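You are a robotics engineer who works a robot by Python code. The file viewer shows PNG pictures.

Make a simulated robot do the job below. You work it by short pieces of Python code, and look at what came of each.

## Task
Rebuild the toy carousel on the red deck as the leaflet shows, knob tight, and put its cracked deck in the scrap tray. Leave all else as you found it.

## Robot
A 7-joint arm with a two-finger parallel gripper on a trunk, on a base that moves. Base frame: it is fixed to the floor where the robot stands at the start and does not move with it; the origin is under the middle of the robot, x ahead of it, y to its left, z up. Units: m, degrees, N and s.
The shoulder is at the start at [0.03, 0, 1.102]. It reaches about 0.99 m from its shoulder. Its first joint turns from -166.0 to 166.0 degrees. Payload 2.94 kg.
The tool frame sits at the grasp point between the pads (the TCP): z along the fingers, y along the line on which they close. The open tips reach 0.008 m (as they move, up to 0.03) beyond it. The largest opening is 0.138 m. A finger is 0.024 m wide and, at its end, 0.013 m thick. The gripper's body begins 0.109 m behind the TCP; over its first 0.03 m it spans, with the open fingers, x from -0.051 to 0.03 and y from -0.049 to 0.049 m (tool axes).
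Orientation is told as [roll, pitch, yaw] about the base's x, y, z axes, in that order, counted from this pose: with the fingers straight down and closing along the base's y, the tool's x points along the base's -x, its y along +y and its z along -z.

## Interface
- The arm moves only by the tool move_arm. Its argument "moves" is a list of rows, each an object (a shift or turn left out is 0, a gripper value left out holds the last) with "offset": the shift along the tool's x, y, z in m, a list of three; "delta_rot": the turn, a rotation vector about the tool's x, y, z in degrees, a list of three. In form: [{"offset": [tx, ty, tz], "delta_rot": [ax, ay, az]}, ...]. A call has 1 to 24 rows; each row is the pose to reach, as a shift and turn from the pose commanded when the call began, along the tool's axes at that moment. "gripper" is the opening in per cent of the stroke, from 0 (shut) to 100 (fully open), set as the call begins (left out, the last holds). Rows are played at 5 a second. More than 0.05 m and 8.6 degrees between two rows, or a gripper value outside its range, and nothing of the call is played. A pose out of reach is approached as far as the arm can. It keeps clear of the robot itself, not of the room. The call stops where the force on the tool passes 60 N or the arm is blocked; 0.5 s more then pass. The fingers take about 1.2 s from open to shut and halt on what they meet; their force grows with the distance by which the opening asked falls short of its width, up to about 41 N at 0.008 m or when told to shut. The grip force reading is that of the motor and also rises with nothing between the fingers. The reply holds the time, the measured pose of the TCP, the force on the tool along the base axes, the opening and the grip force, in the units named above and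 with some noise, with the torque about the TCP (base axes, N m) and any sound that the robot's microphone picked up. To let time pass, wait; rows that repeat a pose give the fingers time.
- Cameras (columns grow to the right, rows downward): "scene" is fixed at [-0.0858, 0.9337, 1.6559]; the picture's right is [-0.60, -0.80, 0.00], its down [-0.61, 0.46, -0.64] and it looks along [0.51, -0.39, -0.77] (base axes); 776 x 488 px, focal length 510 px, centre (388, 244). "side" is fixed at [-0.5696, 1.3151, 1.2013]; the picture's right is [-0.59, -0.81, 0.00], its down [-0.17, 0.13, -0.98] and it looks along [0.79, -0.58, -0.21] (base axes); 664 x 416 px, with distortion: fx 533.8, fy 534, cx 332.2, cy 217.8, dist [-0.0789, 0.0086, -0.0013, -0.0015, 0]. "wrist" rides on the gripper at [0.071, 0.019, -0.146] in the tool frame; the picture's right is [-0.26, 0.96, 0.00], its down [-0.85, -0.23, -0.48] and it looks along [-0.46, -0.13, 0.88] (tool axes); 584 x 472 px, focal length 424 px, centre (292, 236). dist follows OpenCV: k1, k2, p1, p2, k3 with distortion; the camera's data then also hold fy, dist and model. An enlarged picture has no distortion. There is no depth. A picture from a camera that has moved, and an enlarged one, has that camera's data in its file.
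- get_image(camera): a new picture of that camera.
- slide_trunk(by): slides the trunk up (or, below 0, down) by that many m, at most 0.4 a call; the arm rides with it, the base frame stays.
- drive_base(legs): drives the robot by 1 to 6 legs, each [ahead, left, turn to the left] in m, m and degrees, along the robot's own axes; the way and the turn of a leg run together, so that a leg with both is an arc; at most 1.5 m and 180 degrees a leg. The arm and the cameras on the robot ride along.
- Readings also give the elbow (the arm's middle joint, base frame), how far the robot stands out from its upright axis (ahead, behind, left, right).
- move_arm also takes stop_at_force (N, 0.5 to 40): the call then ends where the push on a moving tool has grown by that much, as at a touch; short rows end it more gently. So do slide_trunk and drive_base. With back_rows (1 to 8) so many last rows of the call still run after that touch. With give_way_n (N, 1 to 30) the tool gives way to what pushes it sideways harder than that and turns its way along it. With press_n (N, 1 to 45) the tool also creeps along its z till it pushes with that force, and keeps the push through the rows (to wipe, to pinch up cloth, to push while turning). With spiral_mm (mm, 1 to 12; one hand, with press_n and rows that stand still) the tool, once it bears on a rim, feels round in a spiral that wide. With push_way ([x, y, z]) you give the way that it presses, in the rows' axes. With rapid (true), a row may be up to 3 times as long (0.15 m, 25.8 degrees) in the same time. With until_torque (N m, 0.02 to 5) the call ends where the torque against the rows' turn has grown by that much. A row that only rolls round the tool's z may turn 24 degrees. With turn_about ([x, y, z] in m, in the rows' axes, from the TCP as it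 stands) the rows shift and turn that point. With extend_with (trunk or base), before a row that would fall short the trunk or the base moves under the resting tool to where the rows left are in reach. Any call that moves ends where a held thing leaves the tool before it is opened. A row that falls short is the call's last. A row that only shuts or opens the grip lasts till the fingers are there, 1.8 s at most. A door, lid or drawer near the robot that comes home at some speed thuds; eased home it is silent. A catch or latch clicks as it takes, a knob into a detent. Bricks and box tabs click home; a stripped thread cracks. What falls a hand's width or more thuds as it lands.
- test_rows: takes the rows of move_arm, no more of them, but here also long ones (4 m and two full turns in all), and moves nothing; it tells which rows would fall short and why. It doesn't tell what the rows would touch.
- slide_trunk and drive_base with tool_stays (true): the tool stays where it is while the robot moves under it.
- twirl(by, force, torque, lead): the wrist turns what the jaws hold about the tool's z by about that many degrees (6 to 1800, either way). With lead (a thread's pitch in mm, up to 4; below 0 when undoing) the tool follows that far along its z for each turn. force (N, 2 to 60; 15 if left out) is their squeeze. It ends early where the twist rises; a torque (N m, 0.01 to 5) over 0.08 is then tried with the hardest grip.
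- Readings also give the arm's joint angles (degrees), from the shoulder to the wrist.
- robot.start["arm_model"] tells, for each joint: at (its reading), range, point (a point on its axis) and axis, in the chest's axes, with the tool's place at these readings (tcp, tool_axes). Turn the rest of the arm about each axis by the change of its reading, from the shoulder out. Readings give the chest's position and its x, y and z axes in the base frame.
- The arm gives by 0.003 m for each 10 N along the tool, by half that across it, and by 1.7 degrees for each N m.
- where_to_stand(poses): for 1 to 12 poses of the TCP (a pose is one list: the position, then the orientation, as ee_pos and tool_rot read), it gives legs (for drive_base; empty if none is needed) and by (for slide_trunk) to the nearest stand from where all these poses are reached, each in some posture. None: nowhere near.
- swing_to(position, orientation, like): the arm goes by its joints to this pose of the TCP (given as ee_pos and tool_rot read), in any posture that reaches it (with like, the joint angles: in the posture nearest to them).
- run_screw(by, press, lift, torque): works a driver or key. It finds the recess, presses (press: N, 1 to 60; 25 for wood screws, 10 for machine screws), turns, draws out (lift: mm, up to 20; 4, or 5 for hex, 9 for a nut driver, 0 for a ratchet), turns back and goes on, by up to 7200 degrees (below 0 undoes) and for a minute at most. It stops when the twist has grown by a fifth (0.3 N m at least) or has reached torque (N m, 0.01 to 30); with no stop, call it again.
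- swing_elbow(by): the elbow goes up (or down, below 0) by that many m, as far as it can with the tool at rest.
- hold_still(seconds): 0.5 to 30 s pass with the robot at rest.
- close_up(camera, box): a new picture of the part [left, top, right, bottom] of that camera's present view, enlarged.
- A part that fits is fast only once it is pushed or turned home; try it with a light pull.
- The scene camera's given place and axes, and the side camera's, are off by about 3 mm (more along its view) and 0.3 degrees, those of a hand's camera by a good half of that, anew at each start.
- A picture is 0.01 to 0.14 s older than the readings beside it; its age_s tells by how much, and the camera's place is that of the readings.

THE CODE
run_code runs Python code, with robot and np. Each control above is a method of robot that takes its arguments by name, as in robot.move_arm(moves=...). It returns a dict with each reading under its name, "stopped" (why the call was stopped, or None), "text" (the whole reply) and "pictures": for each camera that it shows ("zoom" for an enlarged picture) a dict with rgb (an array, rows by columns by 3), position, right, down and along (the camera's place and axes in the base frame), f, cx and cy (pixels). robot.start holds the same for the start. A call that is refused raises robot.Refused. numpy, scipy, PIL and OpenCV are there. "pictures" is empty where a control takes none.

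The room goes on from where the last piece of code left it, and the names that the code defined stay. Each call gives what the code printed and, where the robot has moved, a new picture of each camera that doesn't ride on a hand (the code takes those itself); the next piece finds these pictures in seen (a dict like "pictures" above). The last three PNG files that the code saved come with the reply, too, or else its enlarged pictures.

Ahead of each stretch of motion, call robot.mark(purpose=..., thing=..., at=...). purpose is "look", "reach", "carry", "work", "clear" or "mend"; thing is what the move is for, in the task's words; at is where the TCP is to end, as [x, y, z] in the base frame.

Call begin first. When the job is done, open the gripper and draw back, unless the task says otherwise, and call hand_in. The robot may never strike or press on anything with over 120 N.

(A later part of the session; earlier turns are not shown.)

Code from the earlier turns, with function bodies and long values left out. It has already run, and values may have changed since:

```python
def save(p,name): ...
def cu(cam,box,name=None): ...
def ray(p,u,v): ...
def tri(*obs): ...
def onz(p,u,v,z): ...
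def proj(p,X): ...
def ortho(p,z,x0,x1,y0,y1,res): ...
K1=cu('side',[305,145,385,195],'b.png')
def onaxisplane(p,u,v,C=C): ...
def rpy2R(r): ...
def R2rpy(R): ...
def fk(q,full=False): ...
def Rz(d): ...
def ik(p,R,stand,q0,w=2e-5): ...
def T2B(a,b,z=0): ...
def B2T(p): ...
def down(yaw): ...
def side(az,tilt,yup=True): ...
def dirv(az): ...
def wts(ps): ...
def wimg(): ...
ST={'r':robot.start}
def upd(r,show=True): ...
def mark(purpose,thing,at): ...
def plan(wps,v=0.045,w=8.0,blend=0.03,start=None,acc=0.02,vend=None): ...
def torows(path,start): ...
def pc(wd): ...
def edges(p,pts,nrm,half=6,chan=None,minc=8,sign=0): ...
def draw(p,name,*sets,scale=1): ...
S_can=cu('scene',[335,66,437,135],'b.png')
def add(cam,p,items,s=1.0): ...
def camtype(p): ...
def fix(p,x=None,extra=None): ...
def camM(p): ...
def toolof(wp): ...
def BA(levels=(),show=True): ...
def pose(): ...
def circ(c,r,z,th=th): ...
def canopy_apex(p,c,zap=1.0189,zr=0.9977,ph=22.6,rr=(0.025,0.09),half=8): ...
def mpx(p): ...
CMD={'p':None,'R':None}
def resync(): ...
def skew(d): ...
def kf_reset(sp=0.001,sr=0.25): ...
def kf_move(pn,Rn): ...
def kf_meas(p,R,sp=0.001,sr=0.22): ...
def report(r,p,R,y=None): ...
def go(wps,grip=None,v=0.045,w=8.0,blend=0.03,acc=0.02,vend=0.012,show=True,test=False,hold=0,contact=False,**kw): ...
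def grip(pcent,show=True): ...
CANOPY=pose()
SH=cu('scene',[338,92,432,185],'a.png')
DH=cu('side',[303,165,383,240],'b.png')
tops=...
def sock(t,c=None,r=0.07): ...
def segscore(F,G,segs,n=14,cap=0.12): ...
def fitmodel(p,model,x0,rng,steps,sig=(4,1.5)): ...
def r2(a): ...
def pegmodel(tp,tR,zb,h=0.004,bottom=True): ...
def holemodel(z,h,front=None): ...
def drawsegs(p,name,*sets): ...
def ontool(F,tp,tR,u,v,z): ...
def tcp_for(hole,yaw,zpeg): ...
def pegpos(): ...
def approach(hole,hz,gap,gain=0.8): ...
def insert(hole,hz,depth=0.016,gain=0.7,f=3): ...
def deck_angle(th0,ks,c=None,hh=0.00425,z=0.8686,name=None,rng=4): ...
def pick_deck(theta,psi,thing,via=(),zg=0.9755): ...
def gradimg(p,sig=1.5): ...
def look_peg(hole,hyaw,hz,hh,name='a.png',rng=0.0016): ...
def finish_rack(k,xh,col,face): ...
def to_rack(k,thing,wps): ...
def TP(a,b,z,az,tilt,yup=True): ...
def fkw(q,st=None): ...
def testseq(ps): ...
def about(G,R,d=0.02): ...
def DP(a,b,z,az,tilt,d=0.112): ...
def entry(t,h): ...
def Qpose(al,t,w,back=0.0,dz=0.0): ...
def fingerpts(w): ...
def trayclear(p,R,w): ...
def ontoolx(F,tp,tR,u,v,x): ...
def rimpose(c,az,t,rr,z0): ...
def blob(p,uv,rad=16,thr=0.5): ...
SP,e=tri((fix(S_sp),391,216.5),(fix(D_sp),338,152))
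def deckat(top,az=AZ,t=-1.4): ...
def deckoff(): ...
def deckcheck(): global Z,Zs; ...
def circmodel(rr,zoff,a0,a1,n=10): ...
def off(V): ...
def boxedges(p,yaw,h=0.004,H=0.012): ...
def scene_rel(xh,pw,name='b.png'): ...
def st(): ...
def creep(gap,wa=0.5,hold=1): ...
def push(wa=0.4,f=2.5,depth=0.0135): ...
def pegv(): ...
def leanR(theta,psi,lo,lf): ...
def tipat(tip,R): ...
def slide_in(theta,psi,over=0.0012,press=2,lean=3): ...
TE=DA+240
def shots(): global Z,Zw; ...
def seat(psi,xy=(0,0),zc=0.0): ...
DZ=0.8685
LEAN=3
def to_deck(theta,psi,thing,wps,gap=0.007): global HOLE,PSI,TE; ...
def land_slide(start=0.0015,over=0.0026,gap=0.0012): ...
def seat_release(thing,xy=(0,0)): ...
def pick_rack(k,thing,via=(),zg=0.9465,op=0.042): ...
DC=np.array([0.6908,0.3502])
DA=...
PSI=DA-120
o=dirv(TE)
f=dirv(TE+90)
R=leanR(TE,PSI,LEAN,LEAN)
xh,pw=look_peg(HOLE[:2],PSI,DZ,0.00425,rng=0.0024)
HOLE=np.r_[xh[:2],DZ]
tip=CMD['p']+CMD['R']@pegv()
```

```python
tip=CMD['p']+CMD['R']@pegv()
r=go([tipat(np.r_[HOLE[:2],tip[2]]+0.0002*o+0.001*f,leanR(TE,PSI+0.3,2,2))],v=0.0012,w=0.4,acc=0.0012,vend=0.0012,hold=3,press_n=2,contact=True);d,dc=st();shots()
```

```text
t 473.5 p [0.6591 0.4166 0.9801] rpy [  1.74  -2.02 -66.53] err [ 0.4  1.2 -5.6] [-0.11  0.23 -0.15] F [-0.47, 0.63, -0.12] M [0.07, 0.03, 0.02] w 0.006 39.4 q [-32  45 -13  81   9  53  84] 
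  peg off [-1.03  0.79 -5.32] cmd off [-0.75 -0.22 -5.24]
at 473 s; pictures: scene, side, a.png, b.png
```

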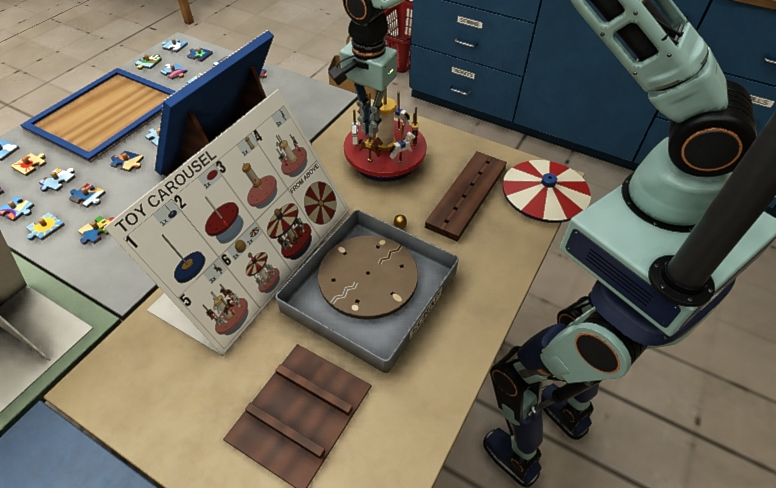

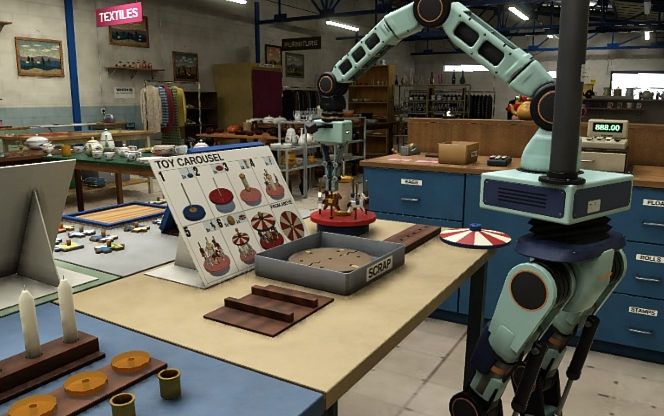

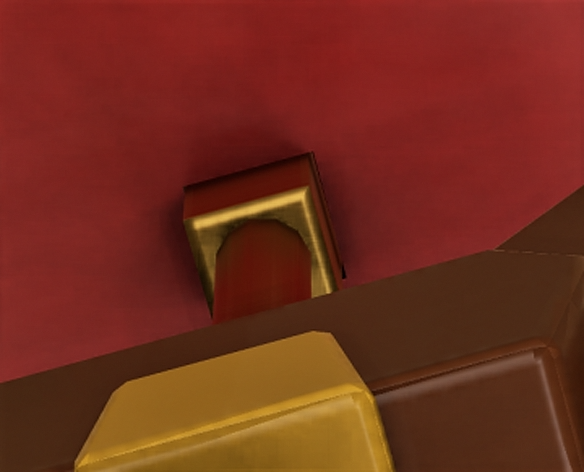

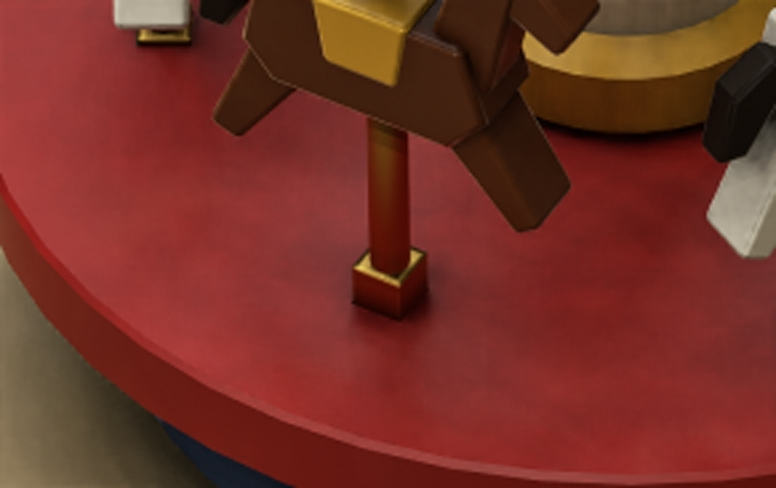

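```python
ok=seat_release('brown horse')
Zc=cu('scene',[530,165,570,195]);Dc=cu('side',[455,215,495,240])
g=np.r_[CANOPY[0][:2],0.866];HB=onz(fix(Zc),*blob(Zc,proj(fix(Zc),g),60),0.8665);print('hub hole',HB,CANOPY[0])
if ok and np.linalg.norm(HB[:2]-g[:2])<0.005:
    hb=(HB[:2]+g[:2])/2;p=CMD['p'];mark('reach','canopy',[*hb,0.8835])
    r=go([(p+[0,0,0.05],None),([0.56,0.37,1.03],down(-45)),([hb[0]+0.02,hb[1]+0.03,0.97],down(10)),([*hb,0.93],down(10)),([*hb,0.8835],down(10))],grip=pc(0.048),acc=0.012,vend=0.005,hold=1,blend=0.025)
    SH2=cu('scene',[338,75,432,185],'a.png');DH2=cu('side',[303,155,383,240],'b.png');Zw=cu('wrist',[200,110,390,270],'c.png')
```

```text
peg off [-1.03  0.79 -5.32] cmd off [-0.75 -0.22 -5.24]
t 474.5 p [0.6643 0.4129 0.9803] rpy [ -0.    -0.03 -66.54] err [-0.2 -0.7  1.1] [-0.03 -0.01  0.11] F [-1.1, -0.2, 0.0] M [-0.05, 0.06, 0.01] w 0.006 39.8 q [-30  47 -12  78  11  56  82] 
t 476.3 p [0.6641 0.4147 0.9752] rpy [  0.18   0.01 -66.58] err [-0.3  1.1  0. ] [ 0.08 -0.16  0.07] F [-1.5, -0.5, 0.2] M [0.02, 0.08, -0.01] w 0.006 39.5 q [-29  48 -12  78  11  56  82] STOP stopped in row 6: the force on the tool changed by as much as was asked; the commanded pose now lies on the row's line, as far along as the tool got
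  peg off [ -0.57   1.44 -10.23] cmd off [ -0.57   0.27 -10.22]
t 477.1 p [0.6641 0.4147 0.9752] rpy [  0.18   0.01 -66.58] F [0.18, 0.08, 0.33] M [-0.02, 0.0, 0.0] w 0.0338 0.2 q [-29  48 -12  78  11  56  82] 
hub hole [0.3774 0.1161 0.8665] [0.3777 0.1162 0.883 ]
t 481.3 p [0.3773 0.1164 0.8822] rpy [ 0.12 -0.04  9.79] err [-0.3  0.2 -1.3] [ 0.12 -0.01 -0.21] F [-0.4, 0.8, -0.3] M [-0.02, 0.02, -0.01] w 0.0483 0.2 q [ 15  28  -1 145   5   6 -30]
at 481 s; pictures: scene, side, a.png, b.png, c.png
```

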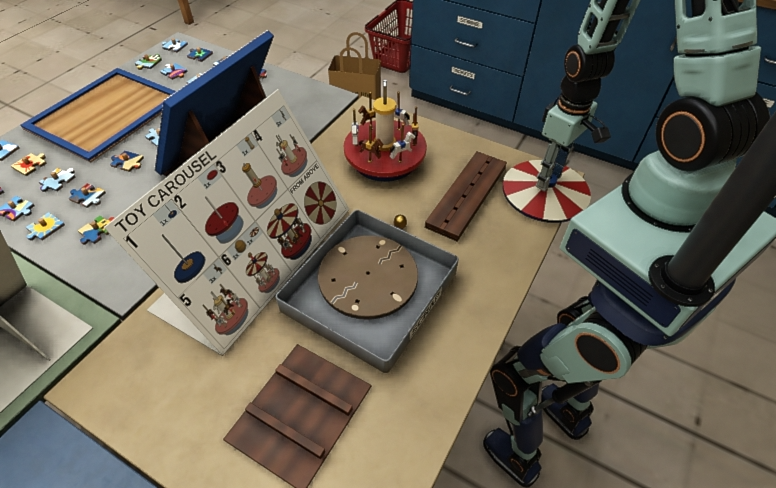

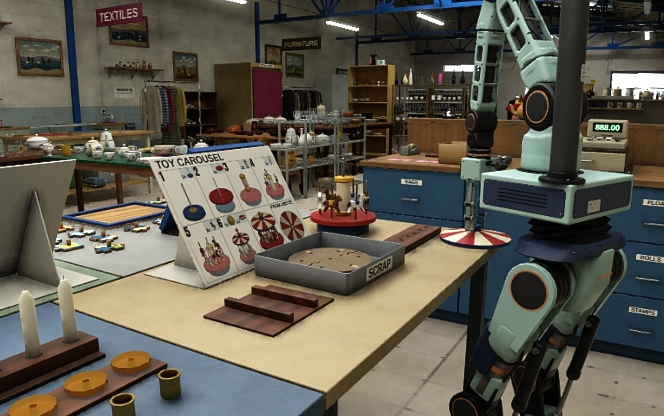

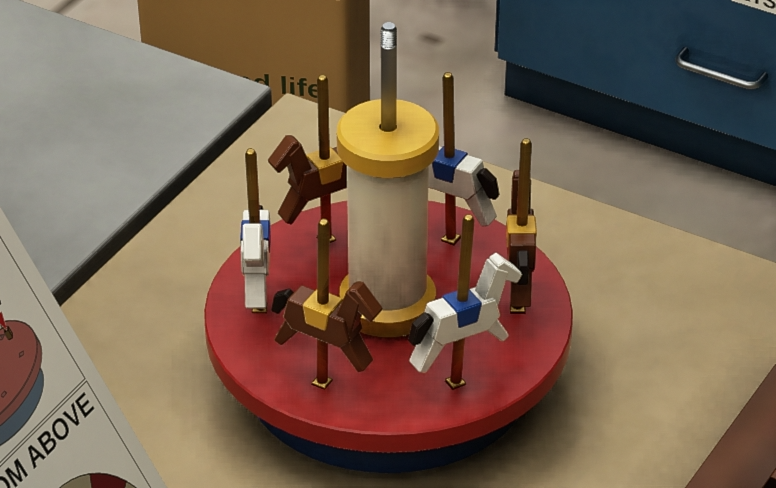

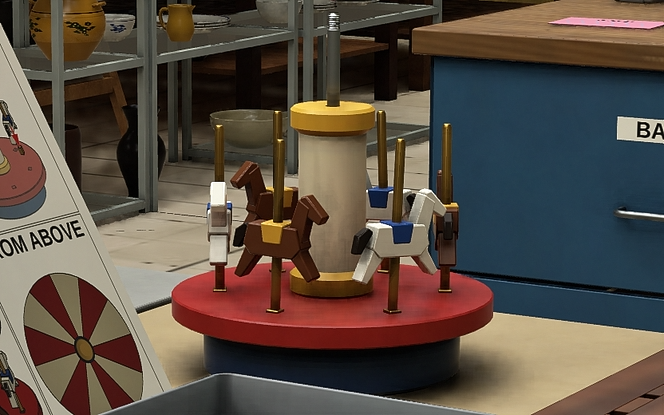

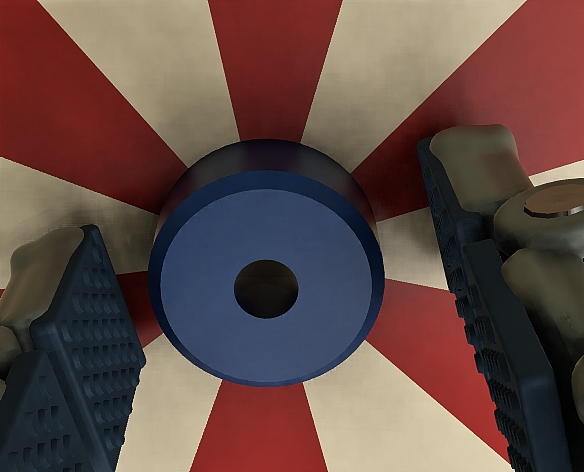

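```python
new=[((251,151),(219,126)),((324,221),(279,139)),((469,217),(400,139)),((526,140),(446,124)),((448,74),(382,111)),((322,76),(277,112))]
print('new',[round(tri((fix(SH2),*a),(fix(DH2),*b))[0][2],4) for a,b in new],'old',[round(tri((fix(SH),*a),(fix(DH),*b))[0][2],4) for a,b in tops])
S_sp=cu('scene',[365,70,405,95],'a.png')
r=grip(0);p,R=toolof(ST['w'])
Zw=cu('wrist',[200,110,390,270]);ha=onz(fix(Zw),*blob(Zw,(266,289),60),0.8665);print(ha,p)
CANB=R.T@(np.r_[ha[:2],0.8185]-p);print(CANB)
R=down(55);hp=SP+[0,0,0.007]-R@CANB
mark('carry','canopy',[hp[0],hp[1],1.048])
r=go([([p[0],p[1],0.98],None),([0.52,0.22,1.12],down(35)),(hp+[0,0,0.022],R),(hp,R)],acc=0.01,vend=0.005,hold=2,blend=0.05)
Z=cu('scene',[330,30,440,110],'b.png');Zs=cu('side',[305,125,385,180],'c.png')
```

```text
new [np.float64(0.9736), np.float64(0.9744), np.float64(0.9741), np.float64(0.9739), np.float64(0.9737), np.float64(0.973)] old [np.float64(0.9738), np.float64(0.9739), np.float64(0.9738), np.float64(0.9739), np.float64(0.9738), np.float64(0.974)]
t 482.1 p [0.3774 0.1163 0.8825] rpy [ 0.08 -0.07  9.77] F [0.54, -0.51, 0.12] M [0.06, 0.05, -0.02] w 0.0337 41.0 q [ 15  28  -1 145   5   6 -30] 
[0.3765 0.1159 0.8665] [0.3774 0.1163 0.8825]
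[ 0.001  -0.0003  0.064 ]
t 486.6 p [0.6941 0.352  1.1126] rpy [ 0.17  0.12 54.99] err [ 1.7  0.7 -0.3] [-0.    0.21 -0.01] F [0.02, -0.35, -2.55] M [0.0, -0.02, 0.01] w 0.0337 40.7 q [ -9  40  11  66  -7  74 -35]
at 487 s; pictures: scene, side, a.png, b.png, c.png
```

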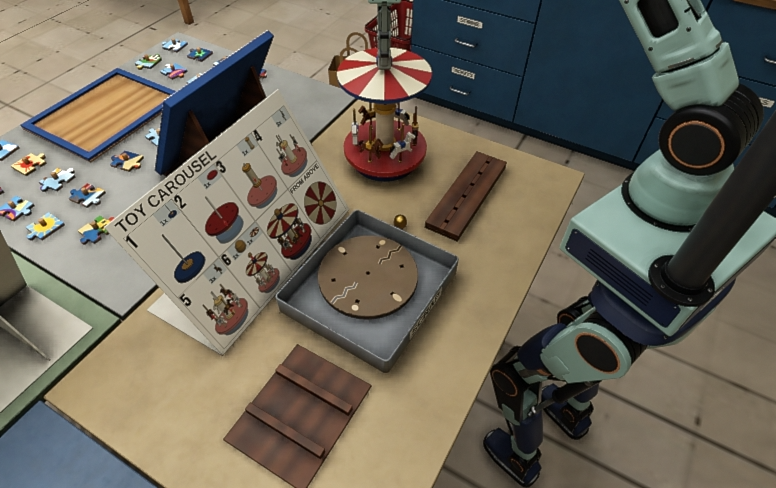

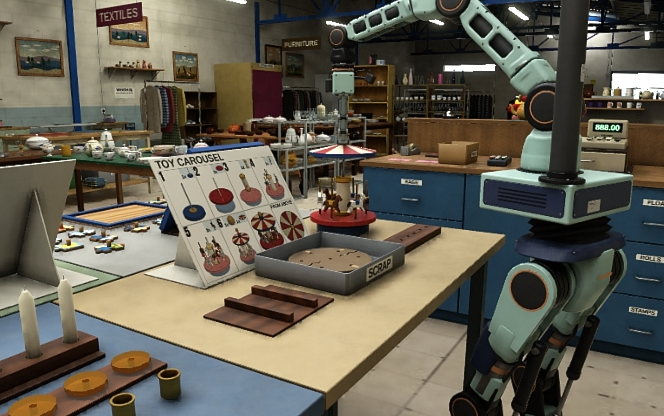

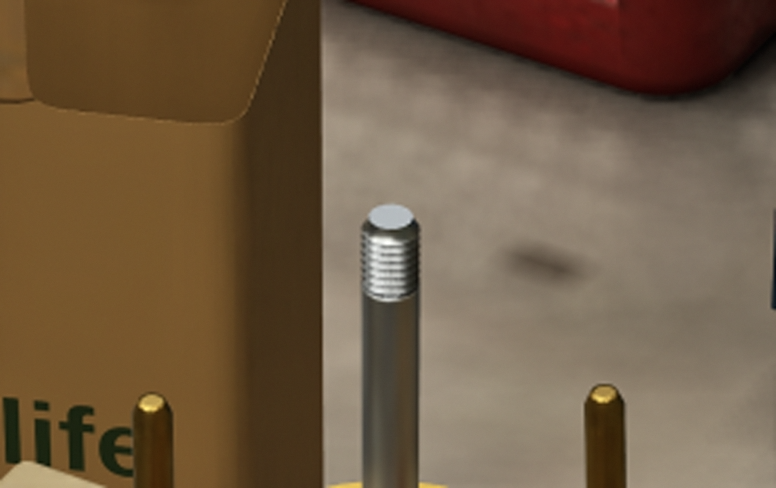

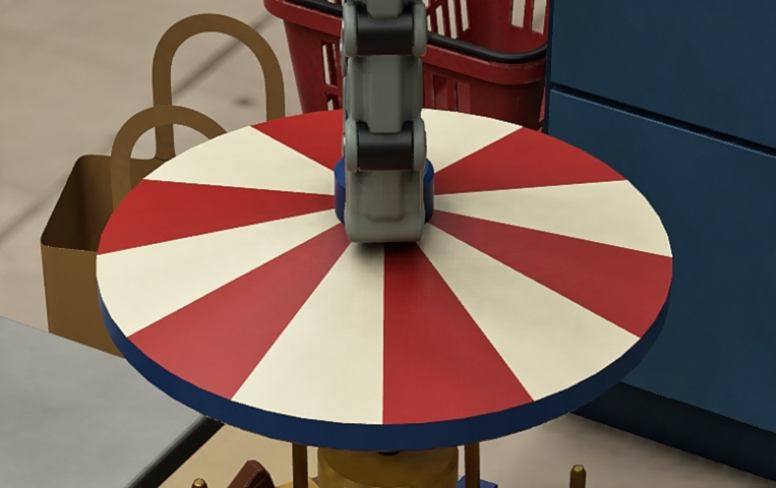

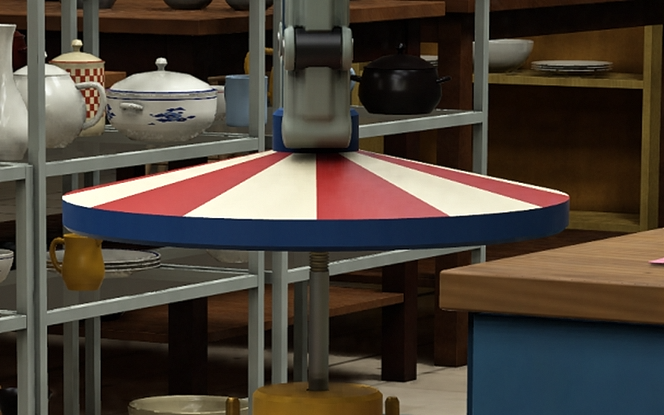

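```python
p,R=toolof(ST['w']);c=(p+R@CANB);dz=c[2]-0.9845
a1,e1,_=canopy_apex(Z,c[:2],zap=1.0189+dz,zr=0.9977+dz);a2,e2,_=canopy_apex(Zs,c[:2],zap=1.0189+dz,zr=0.9977+dz,half=5)
ap,e=tri((fix(Z),*a1),(fix(Zs),*a2));print(a1,e1,a2,e2,ap,e,'pred',c)
ap0=tri((fix(S_can),382.38,172.5),(fix(K1),318.2,169.84))[0];print('apex when built',ap0)
rim=np.array([tri((fix(Z),*a),(fix(Zs),*b))[0] for a,b in [((383,424),(317,219)),((535,402),(450,216)),((232,400),(183,216)),((641,338),(543,206)),((127,337),(88,208))]]);print(rim)
bot=np.r_[ap[:2],ap[2]-(ap0[2]-0.9845)];CANB=R.T@(bot-p);print(CANB)
d=off(CANB);dc=CMD['p']+CMD['R']@CANB-SP
corr=-(0.25*d+0.75*dc)[:2]
r=go([(CMD['p']+np.r_[corr,-0.002],None),(CMD['p']+np.r_[corr,0.0025-dc[2]],None)],v=0.0015,acc=0.0015,vend=0.0015,hold=1,blend=0)
d=off(CANB)
```

```text
[384.2799 199.1555] [-0.2, -0.2, -0.2, -0.2, -0.1, 0.2, -0.2, 0.1, -0.1, -0.1, 0.3] [315.7803 140.6664] [-0.1, 0.1, 0.0, 0.0, 0.0, 0.1, -0.0] [0.6944 0.3507 1.0836] [0.1, 0.1] pred [0.6935 0.351  1.0486]
apex when built [0.6908 0.3511 1.0193]
[[0.6143 0.4109 1.0623]
 [0.5946 0.3634 1.0624]
 [0.6551 0.4426 1.062 ]
 [0.6019 0.312  1.0629]
 [0.7069 0.4499 1.0614]]
[ 0.0007 -0.0012  0.0639]
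  off mm [2.35 0.43 6.77] cmd off [ 1.49 -0.05  6.83]
t 487.9 p [0.6932 0.3523 1.109 ] rpy [ 0.12  0.19 55.07] err [1.8 0.9 0.7] [-0.07  0.16  0.07] F [0.3, -0.1, -3.0] M [-0.02, 0.01, -0.04] w 0.0337 40.9 q [ -9  40  11  67  -7  73 -35] 
  off mm [1.4  0.72 3.22] cmd off [0.26 0.13 2.69]
at 488 s; pictures: scene, side
```

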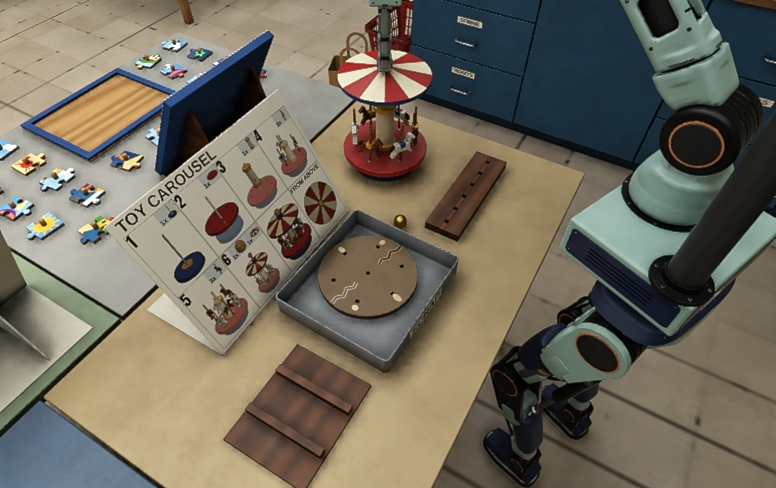

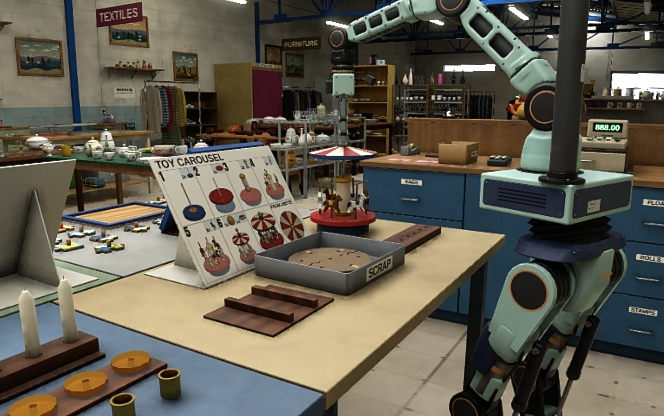

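```python
CANB=CANB+R.T@np.array([-0.0002,-0.0002,0])
p0=CMD['p']+[-0.0007,-0.0002,0]
r=go([(p0+[0,0,-0.001],None),(p0+[0,0,-0.02],None)],v=0.002,acc=0.0008,vend=0.003,blend=0,stop_at_force=4,contact=True)
d=off(CANB)
```

```text
t 490.6 p [0.6912 0.3517 1.0888] rpy [ 0.18  0.14 55.  ] err [-0.   0.2  0.3] [ 0.01  0.17 -0.01] F [-1.0, 0.7, -2.2] M [0.0, -0.02, 0.01] w 0.0337 41.4 q [ -9  41  11  70  -7  70 -35] 
  off mm [ -0.83  -0.09 -17.05] cmd off [ -0.64  -0.26 -17.3 ]
at 491 s; pictures: scene, side
```

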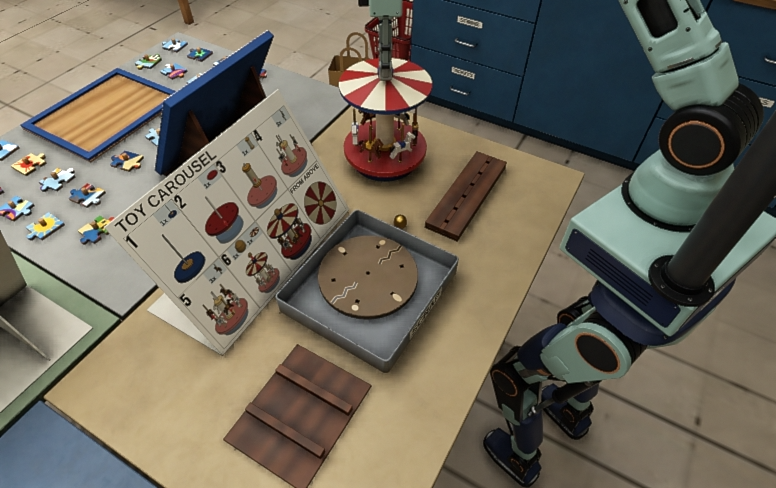

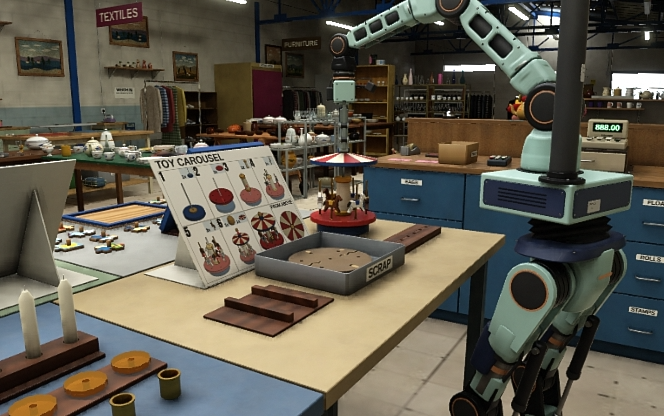

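```python
p0=CMD['p']+[0.0002,0.0001,0]
r=go([([p0[0],p0[1],1.055],None)],v=0.012,acc=0.005,vend=0.005,contact=True)
r=go([([p0[0],p0[1],1.043],None)],v=0.002,acc=0.002,vend=0.002,stop_at_force=5,contact=True)
mark('clear','canopy',[p0[0],p0[1],1.1])
r=grip(pc(0.048))
Zk=cu('scene',[385,205,415,232],'a.png')
K4=cu('side',[305,145,385,195],'b.png');W6=cu('wrist',[235,150,350,265],'c.png')
print(proj(fix(Zk),[0.4976,0.4547,0.8175+0.016]))
```

```text
t 492.1 p [0.691  0.3514 1.0548] rpy [ 0.11  0.03 54.94] err [-0.3 -0.2 -0.2] [ 0.05  0.04 -0.07] F [1.6, 2.7, -1.9] M [0.06, -0.03, -0.01] w 0.0337 40.8 q [ -9  42  10  73  -8  66 -35] 
t 493.6 p [0.6914 0.3507 1.049 ] rpy [ 0.18  0.2  54.86] err [ 0.  -0.9 -0. ] [-0.04  0.2  -0.15] F [-0.1, 0.6, -2.4] M [0.03, -0.01, 0.01] w 0.0337 40.8 q [ -9  43  10  73  -8  65 -35] STOP stopped in row 5: the force on the tool changed by as much as was asked; the commanded pose now lies on the row's line, as far along as the tool got
t 494.1 p [0.6918 0.3516 1.0506] rpy [ 0.08  0.18 54.83] F [0.0, 0.56, -0.96] M [0.01, -0.02, 0.02] w 0.0476 0.0 q [ -9  43  10  72  -8  66 -35] 
[386.1236 292.7307]
at 494 s; pictures: scene, side, a.png, b.png, c.png
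```

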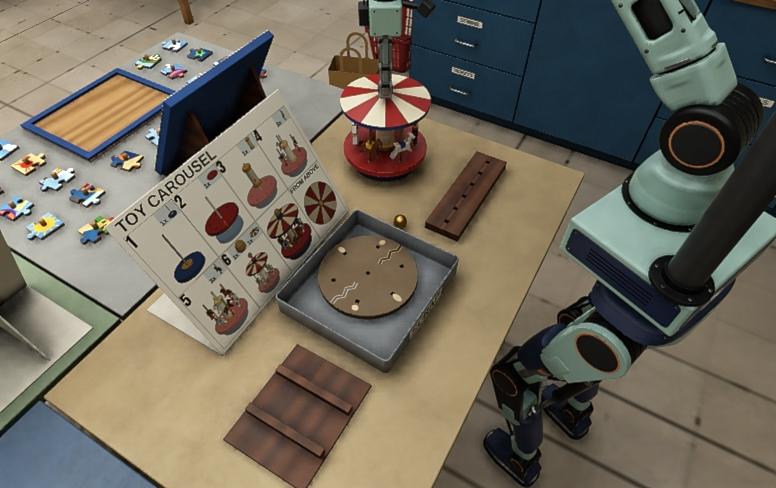

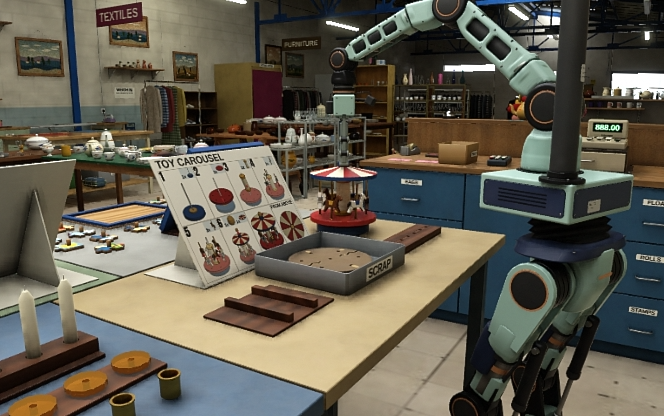

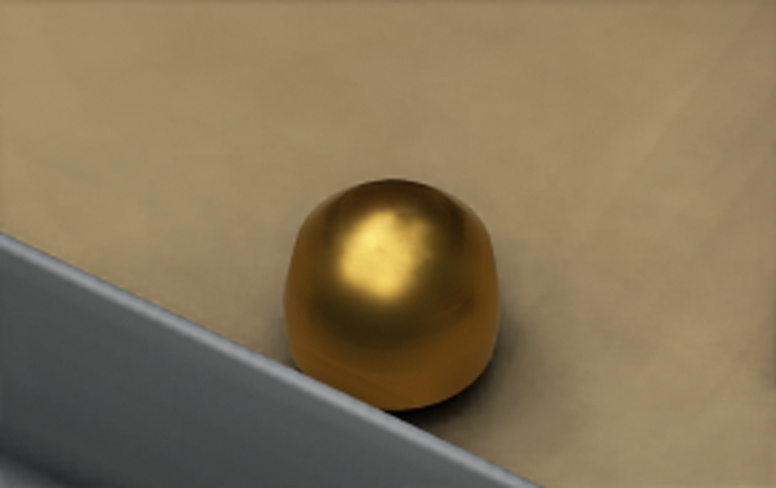

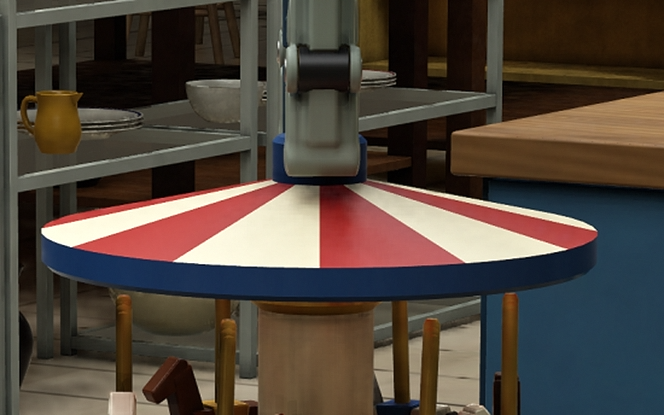

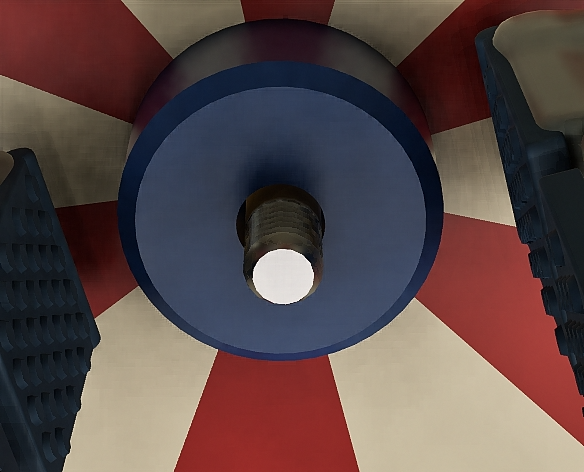

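```python
print('tip by wrist',onz(fix(W6),283,276.5,1.0418),SP)
kp=np.array([0.4974,0.4542,0.8535]);p=CMD['p']
mark('reach','knob',kp)
r=go([(p+[0,0,0.05],None),([0.55,0.425,1.085],down(100)),([*kp[:2],0.97],down(112)),(kp,down(112))],acc=0.012,vend=0.005,hold=1,blend=0.03)
Zw=cu('wrist',[200,120,390,280],'a.png')
p,R=toolof(ST['w']);draw(Zw,'a.png',proj(fix(Zw),circ(kp,0.0147,0.8175+0.018,np.radians(np.arange(0,360,15)))),proj(fix(Zw),circ(kp,0.0143,0.8175+0.0065,np.radians(np.arange(0,360,15)))))
```

```text
tip by wrist [0.6919 0.3518 1.0418] [0.6921 0.3503 1.042 ]
t 498.4 p [0.4976 0.454  0.8563] rpy [  0.21  -0.16 111.89] err [ 0.2 -0.2  2.8] [ 0.06  0.26 -0.11] F [0.1, 0.0, 0.9] M [0.0, 0.0, 0.02] w 0.0476 0.1 q [-21  47  16 108 -25  29 -57]
at 498 s; pictures: scene, side, a.png
```

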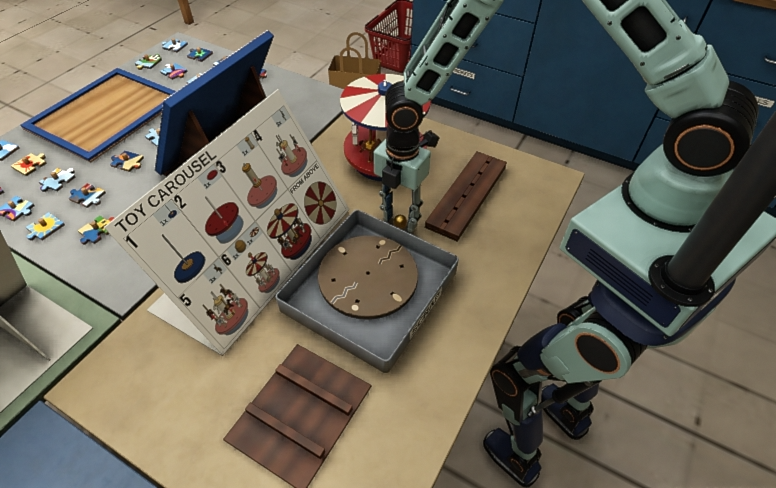

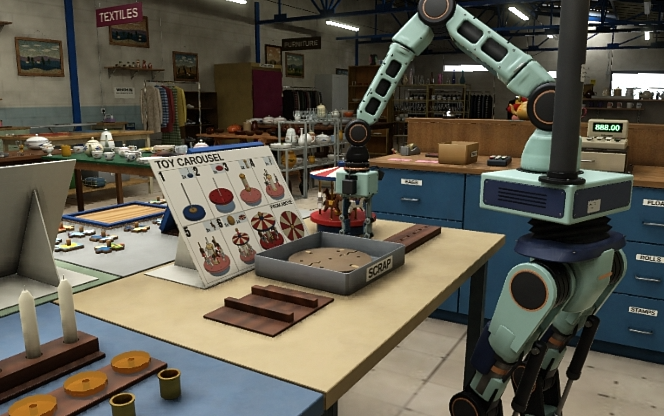

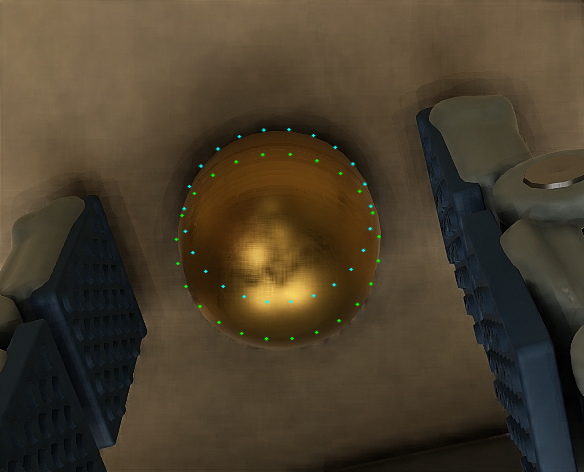

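```python
r=go([(CMD['p']+[0,0,-0.0012],None)],grip=pc(0.034),v=0.002,acc=0.002,vend=0.002)
r=grip(0);p,R=toolof(ST['w']);e=R.T@(np.r_[kp[:2],0.818]-p);KB=np.array([e[0],0,e[2]]);print(e)
R=down(160);hp=SP+[0,0.0005,0.006]-R@KB
mark('carry','knob',[hp[0],hp[1],1.073])
r=go([([*kp[:2],1.03],down(120)),([0.60,0.40,1.11],down(145)),(hp+[0,0,0.022],R),(hp,R)],acc=0.012,vend=0.005,hold=2,blend=0.04)
Z=cu('scene',[365,58,405,92],'a.png');Zs=cu('side',[325,142,361,170],'b.png');Zw=cu('wrist',[215,130,365,251],'c.png')
```

```text
t 499.3 p [0.4986 0.4547 0.8531] rpy [  0.18  -0.14 111.95] err [ 1.2  0.5 -1.3] [ 0.05  0.18 -0.03] F [-0.1, 0.0, 1.1] M [-0.01, -0.01, 0.02] w 0.0338 0.0 q [-21  47  16 108 -25  28 -57] 
t 500.1 p [0.4985 0.4546 0.8531] rpy [  0.16  -0.13 111.95] F [0.06, 0.0, 0.18] M [0.01, -0.02, -0.01] w 0.0293 40.9 q [-21  47  16 108 -25  28 -57] 
[0.     0.0011 0.0351]
t 504.0 p [0.6911 0.3491 1.0832] rpy [  0.02  -0.19 159.76] err [-1.  -1.7  0.2] [ 0.05  0.19 -0.24] F [0.02, 0.32, -1.64] M [0.0, 0.01, 0.04] w 0.0293 40.5 q [   4   45   34   70  -24   72 -130]
at 504 s; pictures: scene, side, a.png, b.png, c.png
```

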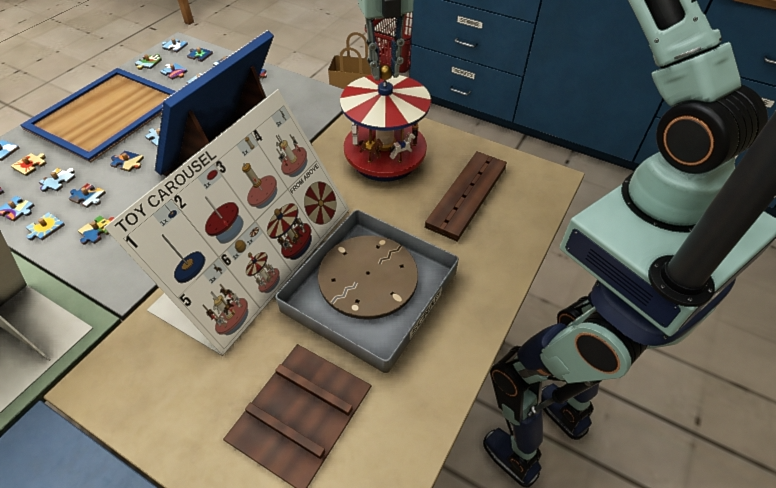

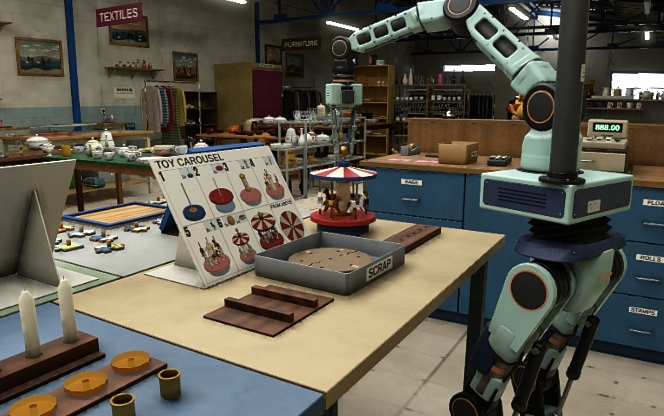

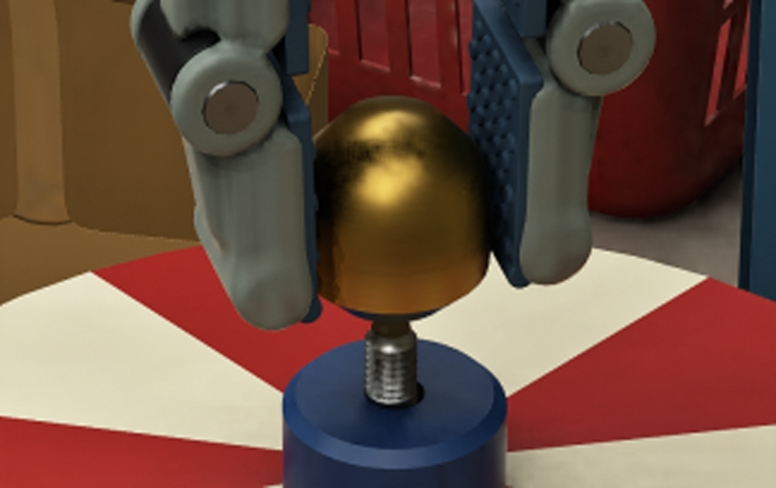

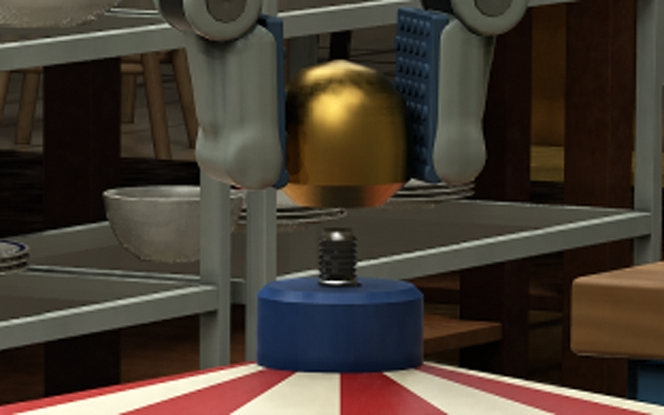

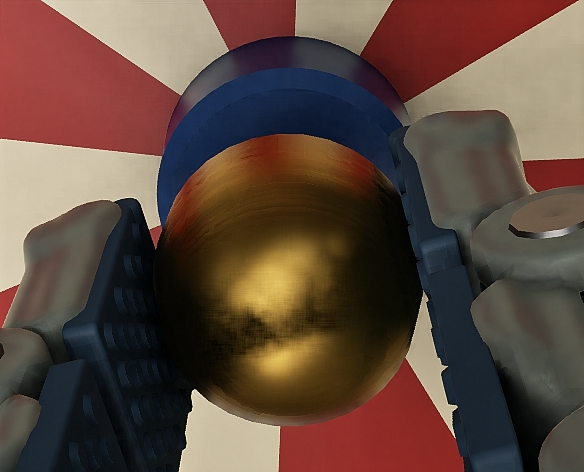

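```python
d=off(KB)
p0=CMD['p']+[0.0003,0.0003,0]
r=go([(p0+[0,0,-0.002],None),(p0+[0,0,-0.016],None)],v=0.0016,acc=0.001,vend=0.003,blend=0,stop_at_force=3,contact=True)
d=off(KB)
Z=cu('scene',[365,58,405,92],'a.png');Zs=cu('side',[325,142,361,170],'b.png')
```

```text
off mm [-1.08 -1.15  6.17] cmd off [-0.23  0.04  6.02]
t 506.1 p [0.6909 0.3517 1.0748] rpy [ -0.04  -0.12 159.72] err [-1.2  1.1  0. ] [ 0.06  0.09 -0.24] F [-0.3, 0.6, -1.5] M [-0.02, -0.04, 0.0] w 0.0293 40.5 q [   4   45   34   71  -24   71 -130] STOP stopped in row 8: the force on the tool changed by as much as was asked; the commanded pose now lies on the row's line, as far along as the tool got
  off mm [-1.18  1.48 -2.3 ] cmd off [ 0.04  0.37 -2.3 ]
at 506 s; pictures: scene, side, a.png, b.png
```

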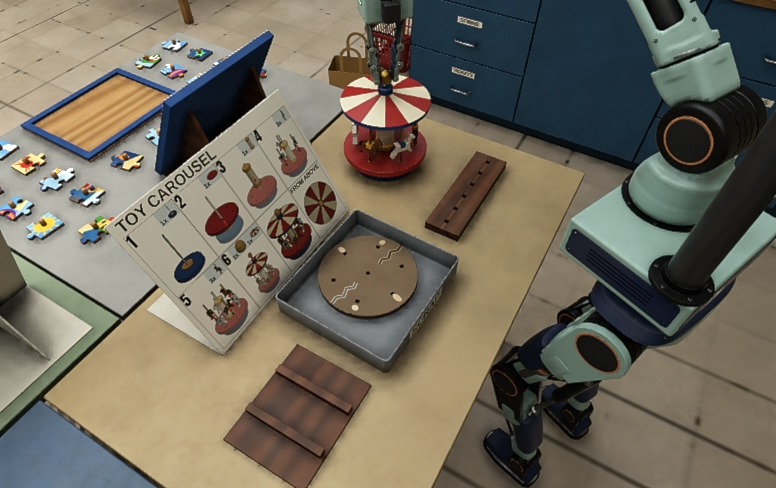

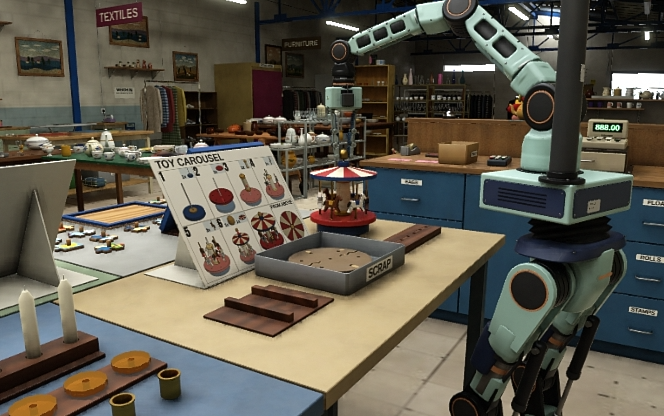

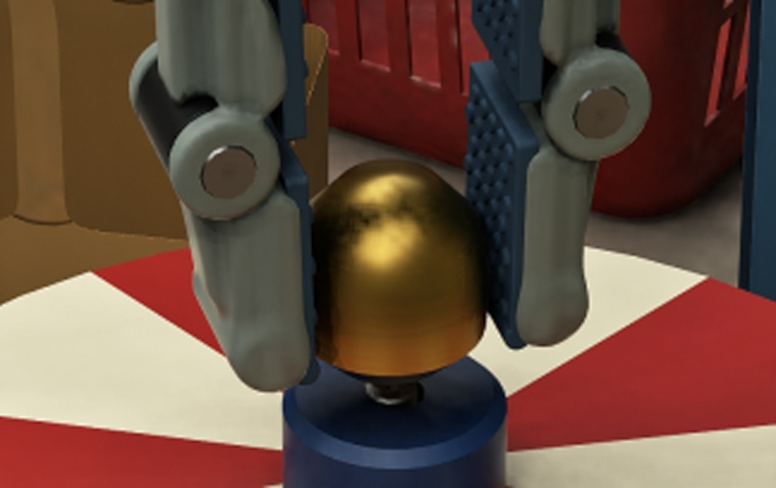

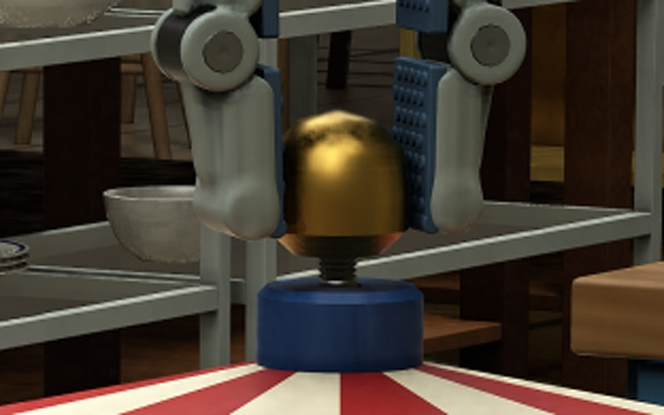

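```python
print(CMD, ST)
cu('side',[305,145,385,195],'s1.png')
```

```text
{'p': array([0.6921, 0.3506, 1.0748]), 'R': array([[ 0.9395, -0.3427, -0.0002],
       [-0.3427, -0.9395,  0.0003],
       [-0.0002, -0.0002, -1.    ]]), 'P': array([[ 0.,  0., -0.,  0.,  0.,  0.],
       [ 0.,  0.,  0., -0., -0.,  0.],
       [-0.,  0.,  0., -0., -0., -0.],
       [ 0., -0., -0.,  0.,  0.,  0.],
       [ 0., -0., -0.,  0.,  0., -0.],
       [ 0.,  0., -0.,  0., -0.,  0.]])} {'r': {'stopped': "stopped in row 8: the force on the tool changed by as much as was asked; the commanded pose now lies on the row's line, as far along as the tool got", 'text': "time: 506.1\nee_pos: [0.6913, 0.3507, 1.0748]\ntool_rot: [0.0, -0.2, 159.7]\nforce: [-0.3, 0.6, -1.5]\nmoment: [-0.02, -0.04, 0.0]\ngrip_width: 0.0293\ngrip_force: 40.5\njoint angles: [3.5, 45.0, 33.5, 70.9, -24.4, 71.1, -129.6]\nelbow: [0.3928, 0.1913, 1.4314]\njoints allow a turn about the tool's z of: [340.0, -50.0]\ntrunk travel left (down, up): [-0.417, 0.036]\nrobot x, y, heading: [0.0827, 0.1918, 0.2]\nstands out: [0.692, 0.283, 0.301, 0.283]\nchest position: [0.0834, 0.1892, 1.1983]\nchest axes: [[1.0, 0.0031, 0.0], [-0.0031, 1.0, -0.0001], [0.0, 0.0001, 1.0]]\nstopped in row 8: the force on the tool changed by as much as was asked; the commanded pose now lies on the row's line, as far along as the tool got", 'time': 506.1, 'ee_pos': [0.6913, 0.3507, 1.0748], 'tool_rot': [0.0, -0.2, 159.7], 'force': [-0.3, 0.6, -1.5], 'moment': [-0.02, -0.04, 0.0], 'grip_width': 0.0293, 'grip_force': 40.5, 'joint angles': [3.5, 45.0, 33.5, 70.9, -24.4, 71.1, -129.6], 'elbow': [0.3928, 0.1913, 1.4314], "joints allow a turn about the tool's z of": [340.0, -50.0], 'trunk travel left (down, up)': [-0.417, 0.036], 'robot x, y, heading': [0.0827, 0.1918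, 0.2], 'stands out': [0.692, 0.283, 0.301, 0.283], 'chest position': [0.0834, 0.1892, 1.1983], 'chest axes': [[1.0, 0.0031, 0.0], [-0.0031, 1.0, -0.0001], [0.0, 0.0001, 1.0]], 'stopped in row 8': "the force on the tool changed by as much as was asked; the commanded pose now lies on the row's line, as far along as the tool got", 'pictures': {}}, 'w': {'position': array([0.7511, 0.3088, 1.2202]), 'right': array([-0.5807, -0.8142, -0.0001]), 'down': array([-0.7155,  0.5101,  0.4774]), 'along': array([-0.3887,  0.2773, -0.8786]), 'f': 424.0, 'cx': 292.0, 'cy': 236.0, 'age_s': 0.033, 'rgb': array([[[103,  98,  92],
        [105,  99,  93],
        [105, 100,  93],
        ...,
        [129, 106,  75],
        [128, 105,  73],
        [125, 104,  71]],

       [[105, 100,  93],
        [105, 100,  93],
        [105, 101,  93],
        ...,
        [127, 104,  73],
        [129, 106,  73],
        [127, 105,  72]],

       [[105, 100,  93],
        [105, 100,  93],
        [104, 100,  92],
        ...,
        [128, 106,  73],
        [128, 106,  73],
        [129, 107,  74]],

       ...,

       [[112, 101,  83],
        [104,  92,  75],
        [167, 156, 138],
        ...,
        [ 63,  76,  68],
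        [ 65,  77,  69],
        [ 64,  76,  68]],

       [[135, 124, 105],
        [166, 155, 136],
        [160, 148, 130],
        ...,
        [ 65,  76,  69],
        [ 64,  76,  68],
        [ 64,  76,  67]],

       [[162, 151, 132],
        [161, 149, 130],
        [158, 144, 126],
        ...,
        [ 65,  77,  69],
        [ 65,  77,  68],
        [ 65,  76,  66]]], shape=(472, 584, 3), dtype=uint8)}}
at 506 s; pictures: s1.png
```

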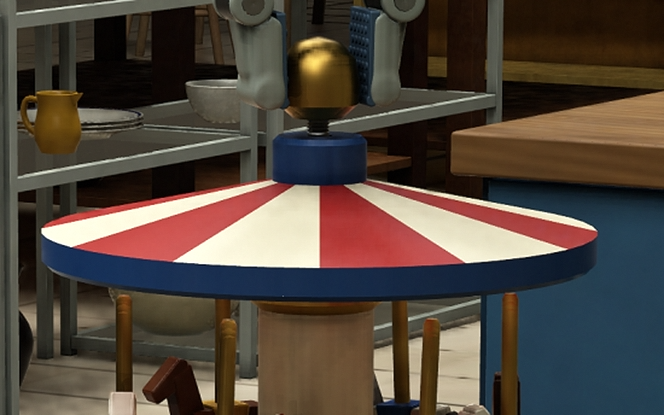

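```python
mark('work','knob',[0.6921,0.3505,1.068])
ang=np.cumsum([6,12,16,18,18,18,18,18,18,18,18,18,18,18,18,14,10,6])
rows=[{'offset':[0,0,0],'delta_rot':[0,0,float(a)]} for a in ang]
r=upd(robot.move_arm(moves=rows,press_n=3,until_torque=0.3))
print(r['text'])
p,R=pose();print(p)
cu('side',[305,145,385,195],'s1.png');None
```

```text
t 510.2 pos [0.6896, 0.3513, 1.0709] rot [0.0, 0.1, -120.2] F [-1.5, 0.7, 0.2] M [0.03, -0.05, 0.0] w 0.0293 gf 41.4 q [-30.1, 43.2, -25.3, 71.7, 18.3, 68.9, 124.7]  
time: 510.2
ee_pos: [0.6896, 0.3513, 1.0709]
tool_rot: [0.0, 0.1, -120.2]
force: [-1.5, 0.7, 0.2]
moment: [0.03, -0.05, 0.0]
grip_width: 0.0293
grip_force: 41.4
joint angles: [-30.1, 43.2, -25.3, 71.7, 18.3, 68.9, 124.7]
elbow: [0.3525, 0.3137, 1.438]
joints allow a turn about the tool's z of: [60.0, -330.0]
trunk travel left (down, up): [-0.417, 0.036]
robot x, y, heading: [0.0827, 0.1917, 0.2]
stands out: [0.683, 0.283, 0.301, 0.283]
chest position: [0.0832, 0.1891, 1.1983]
chest axes: [[1.0, 0.0031, 0.0002], [-0.0031, 1.0, 0.0], [-0.0002, 0.0, 1.0]]
[0.691  0.3514 1.0723]
at 510 s; pictures: scene, side, s1.png
```

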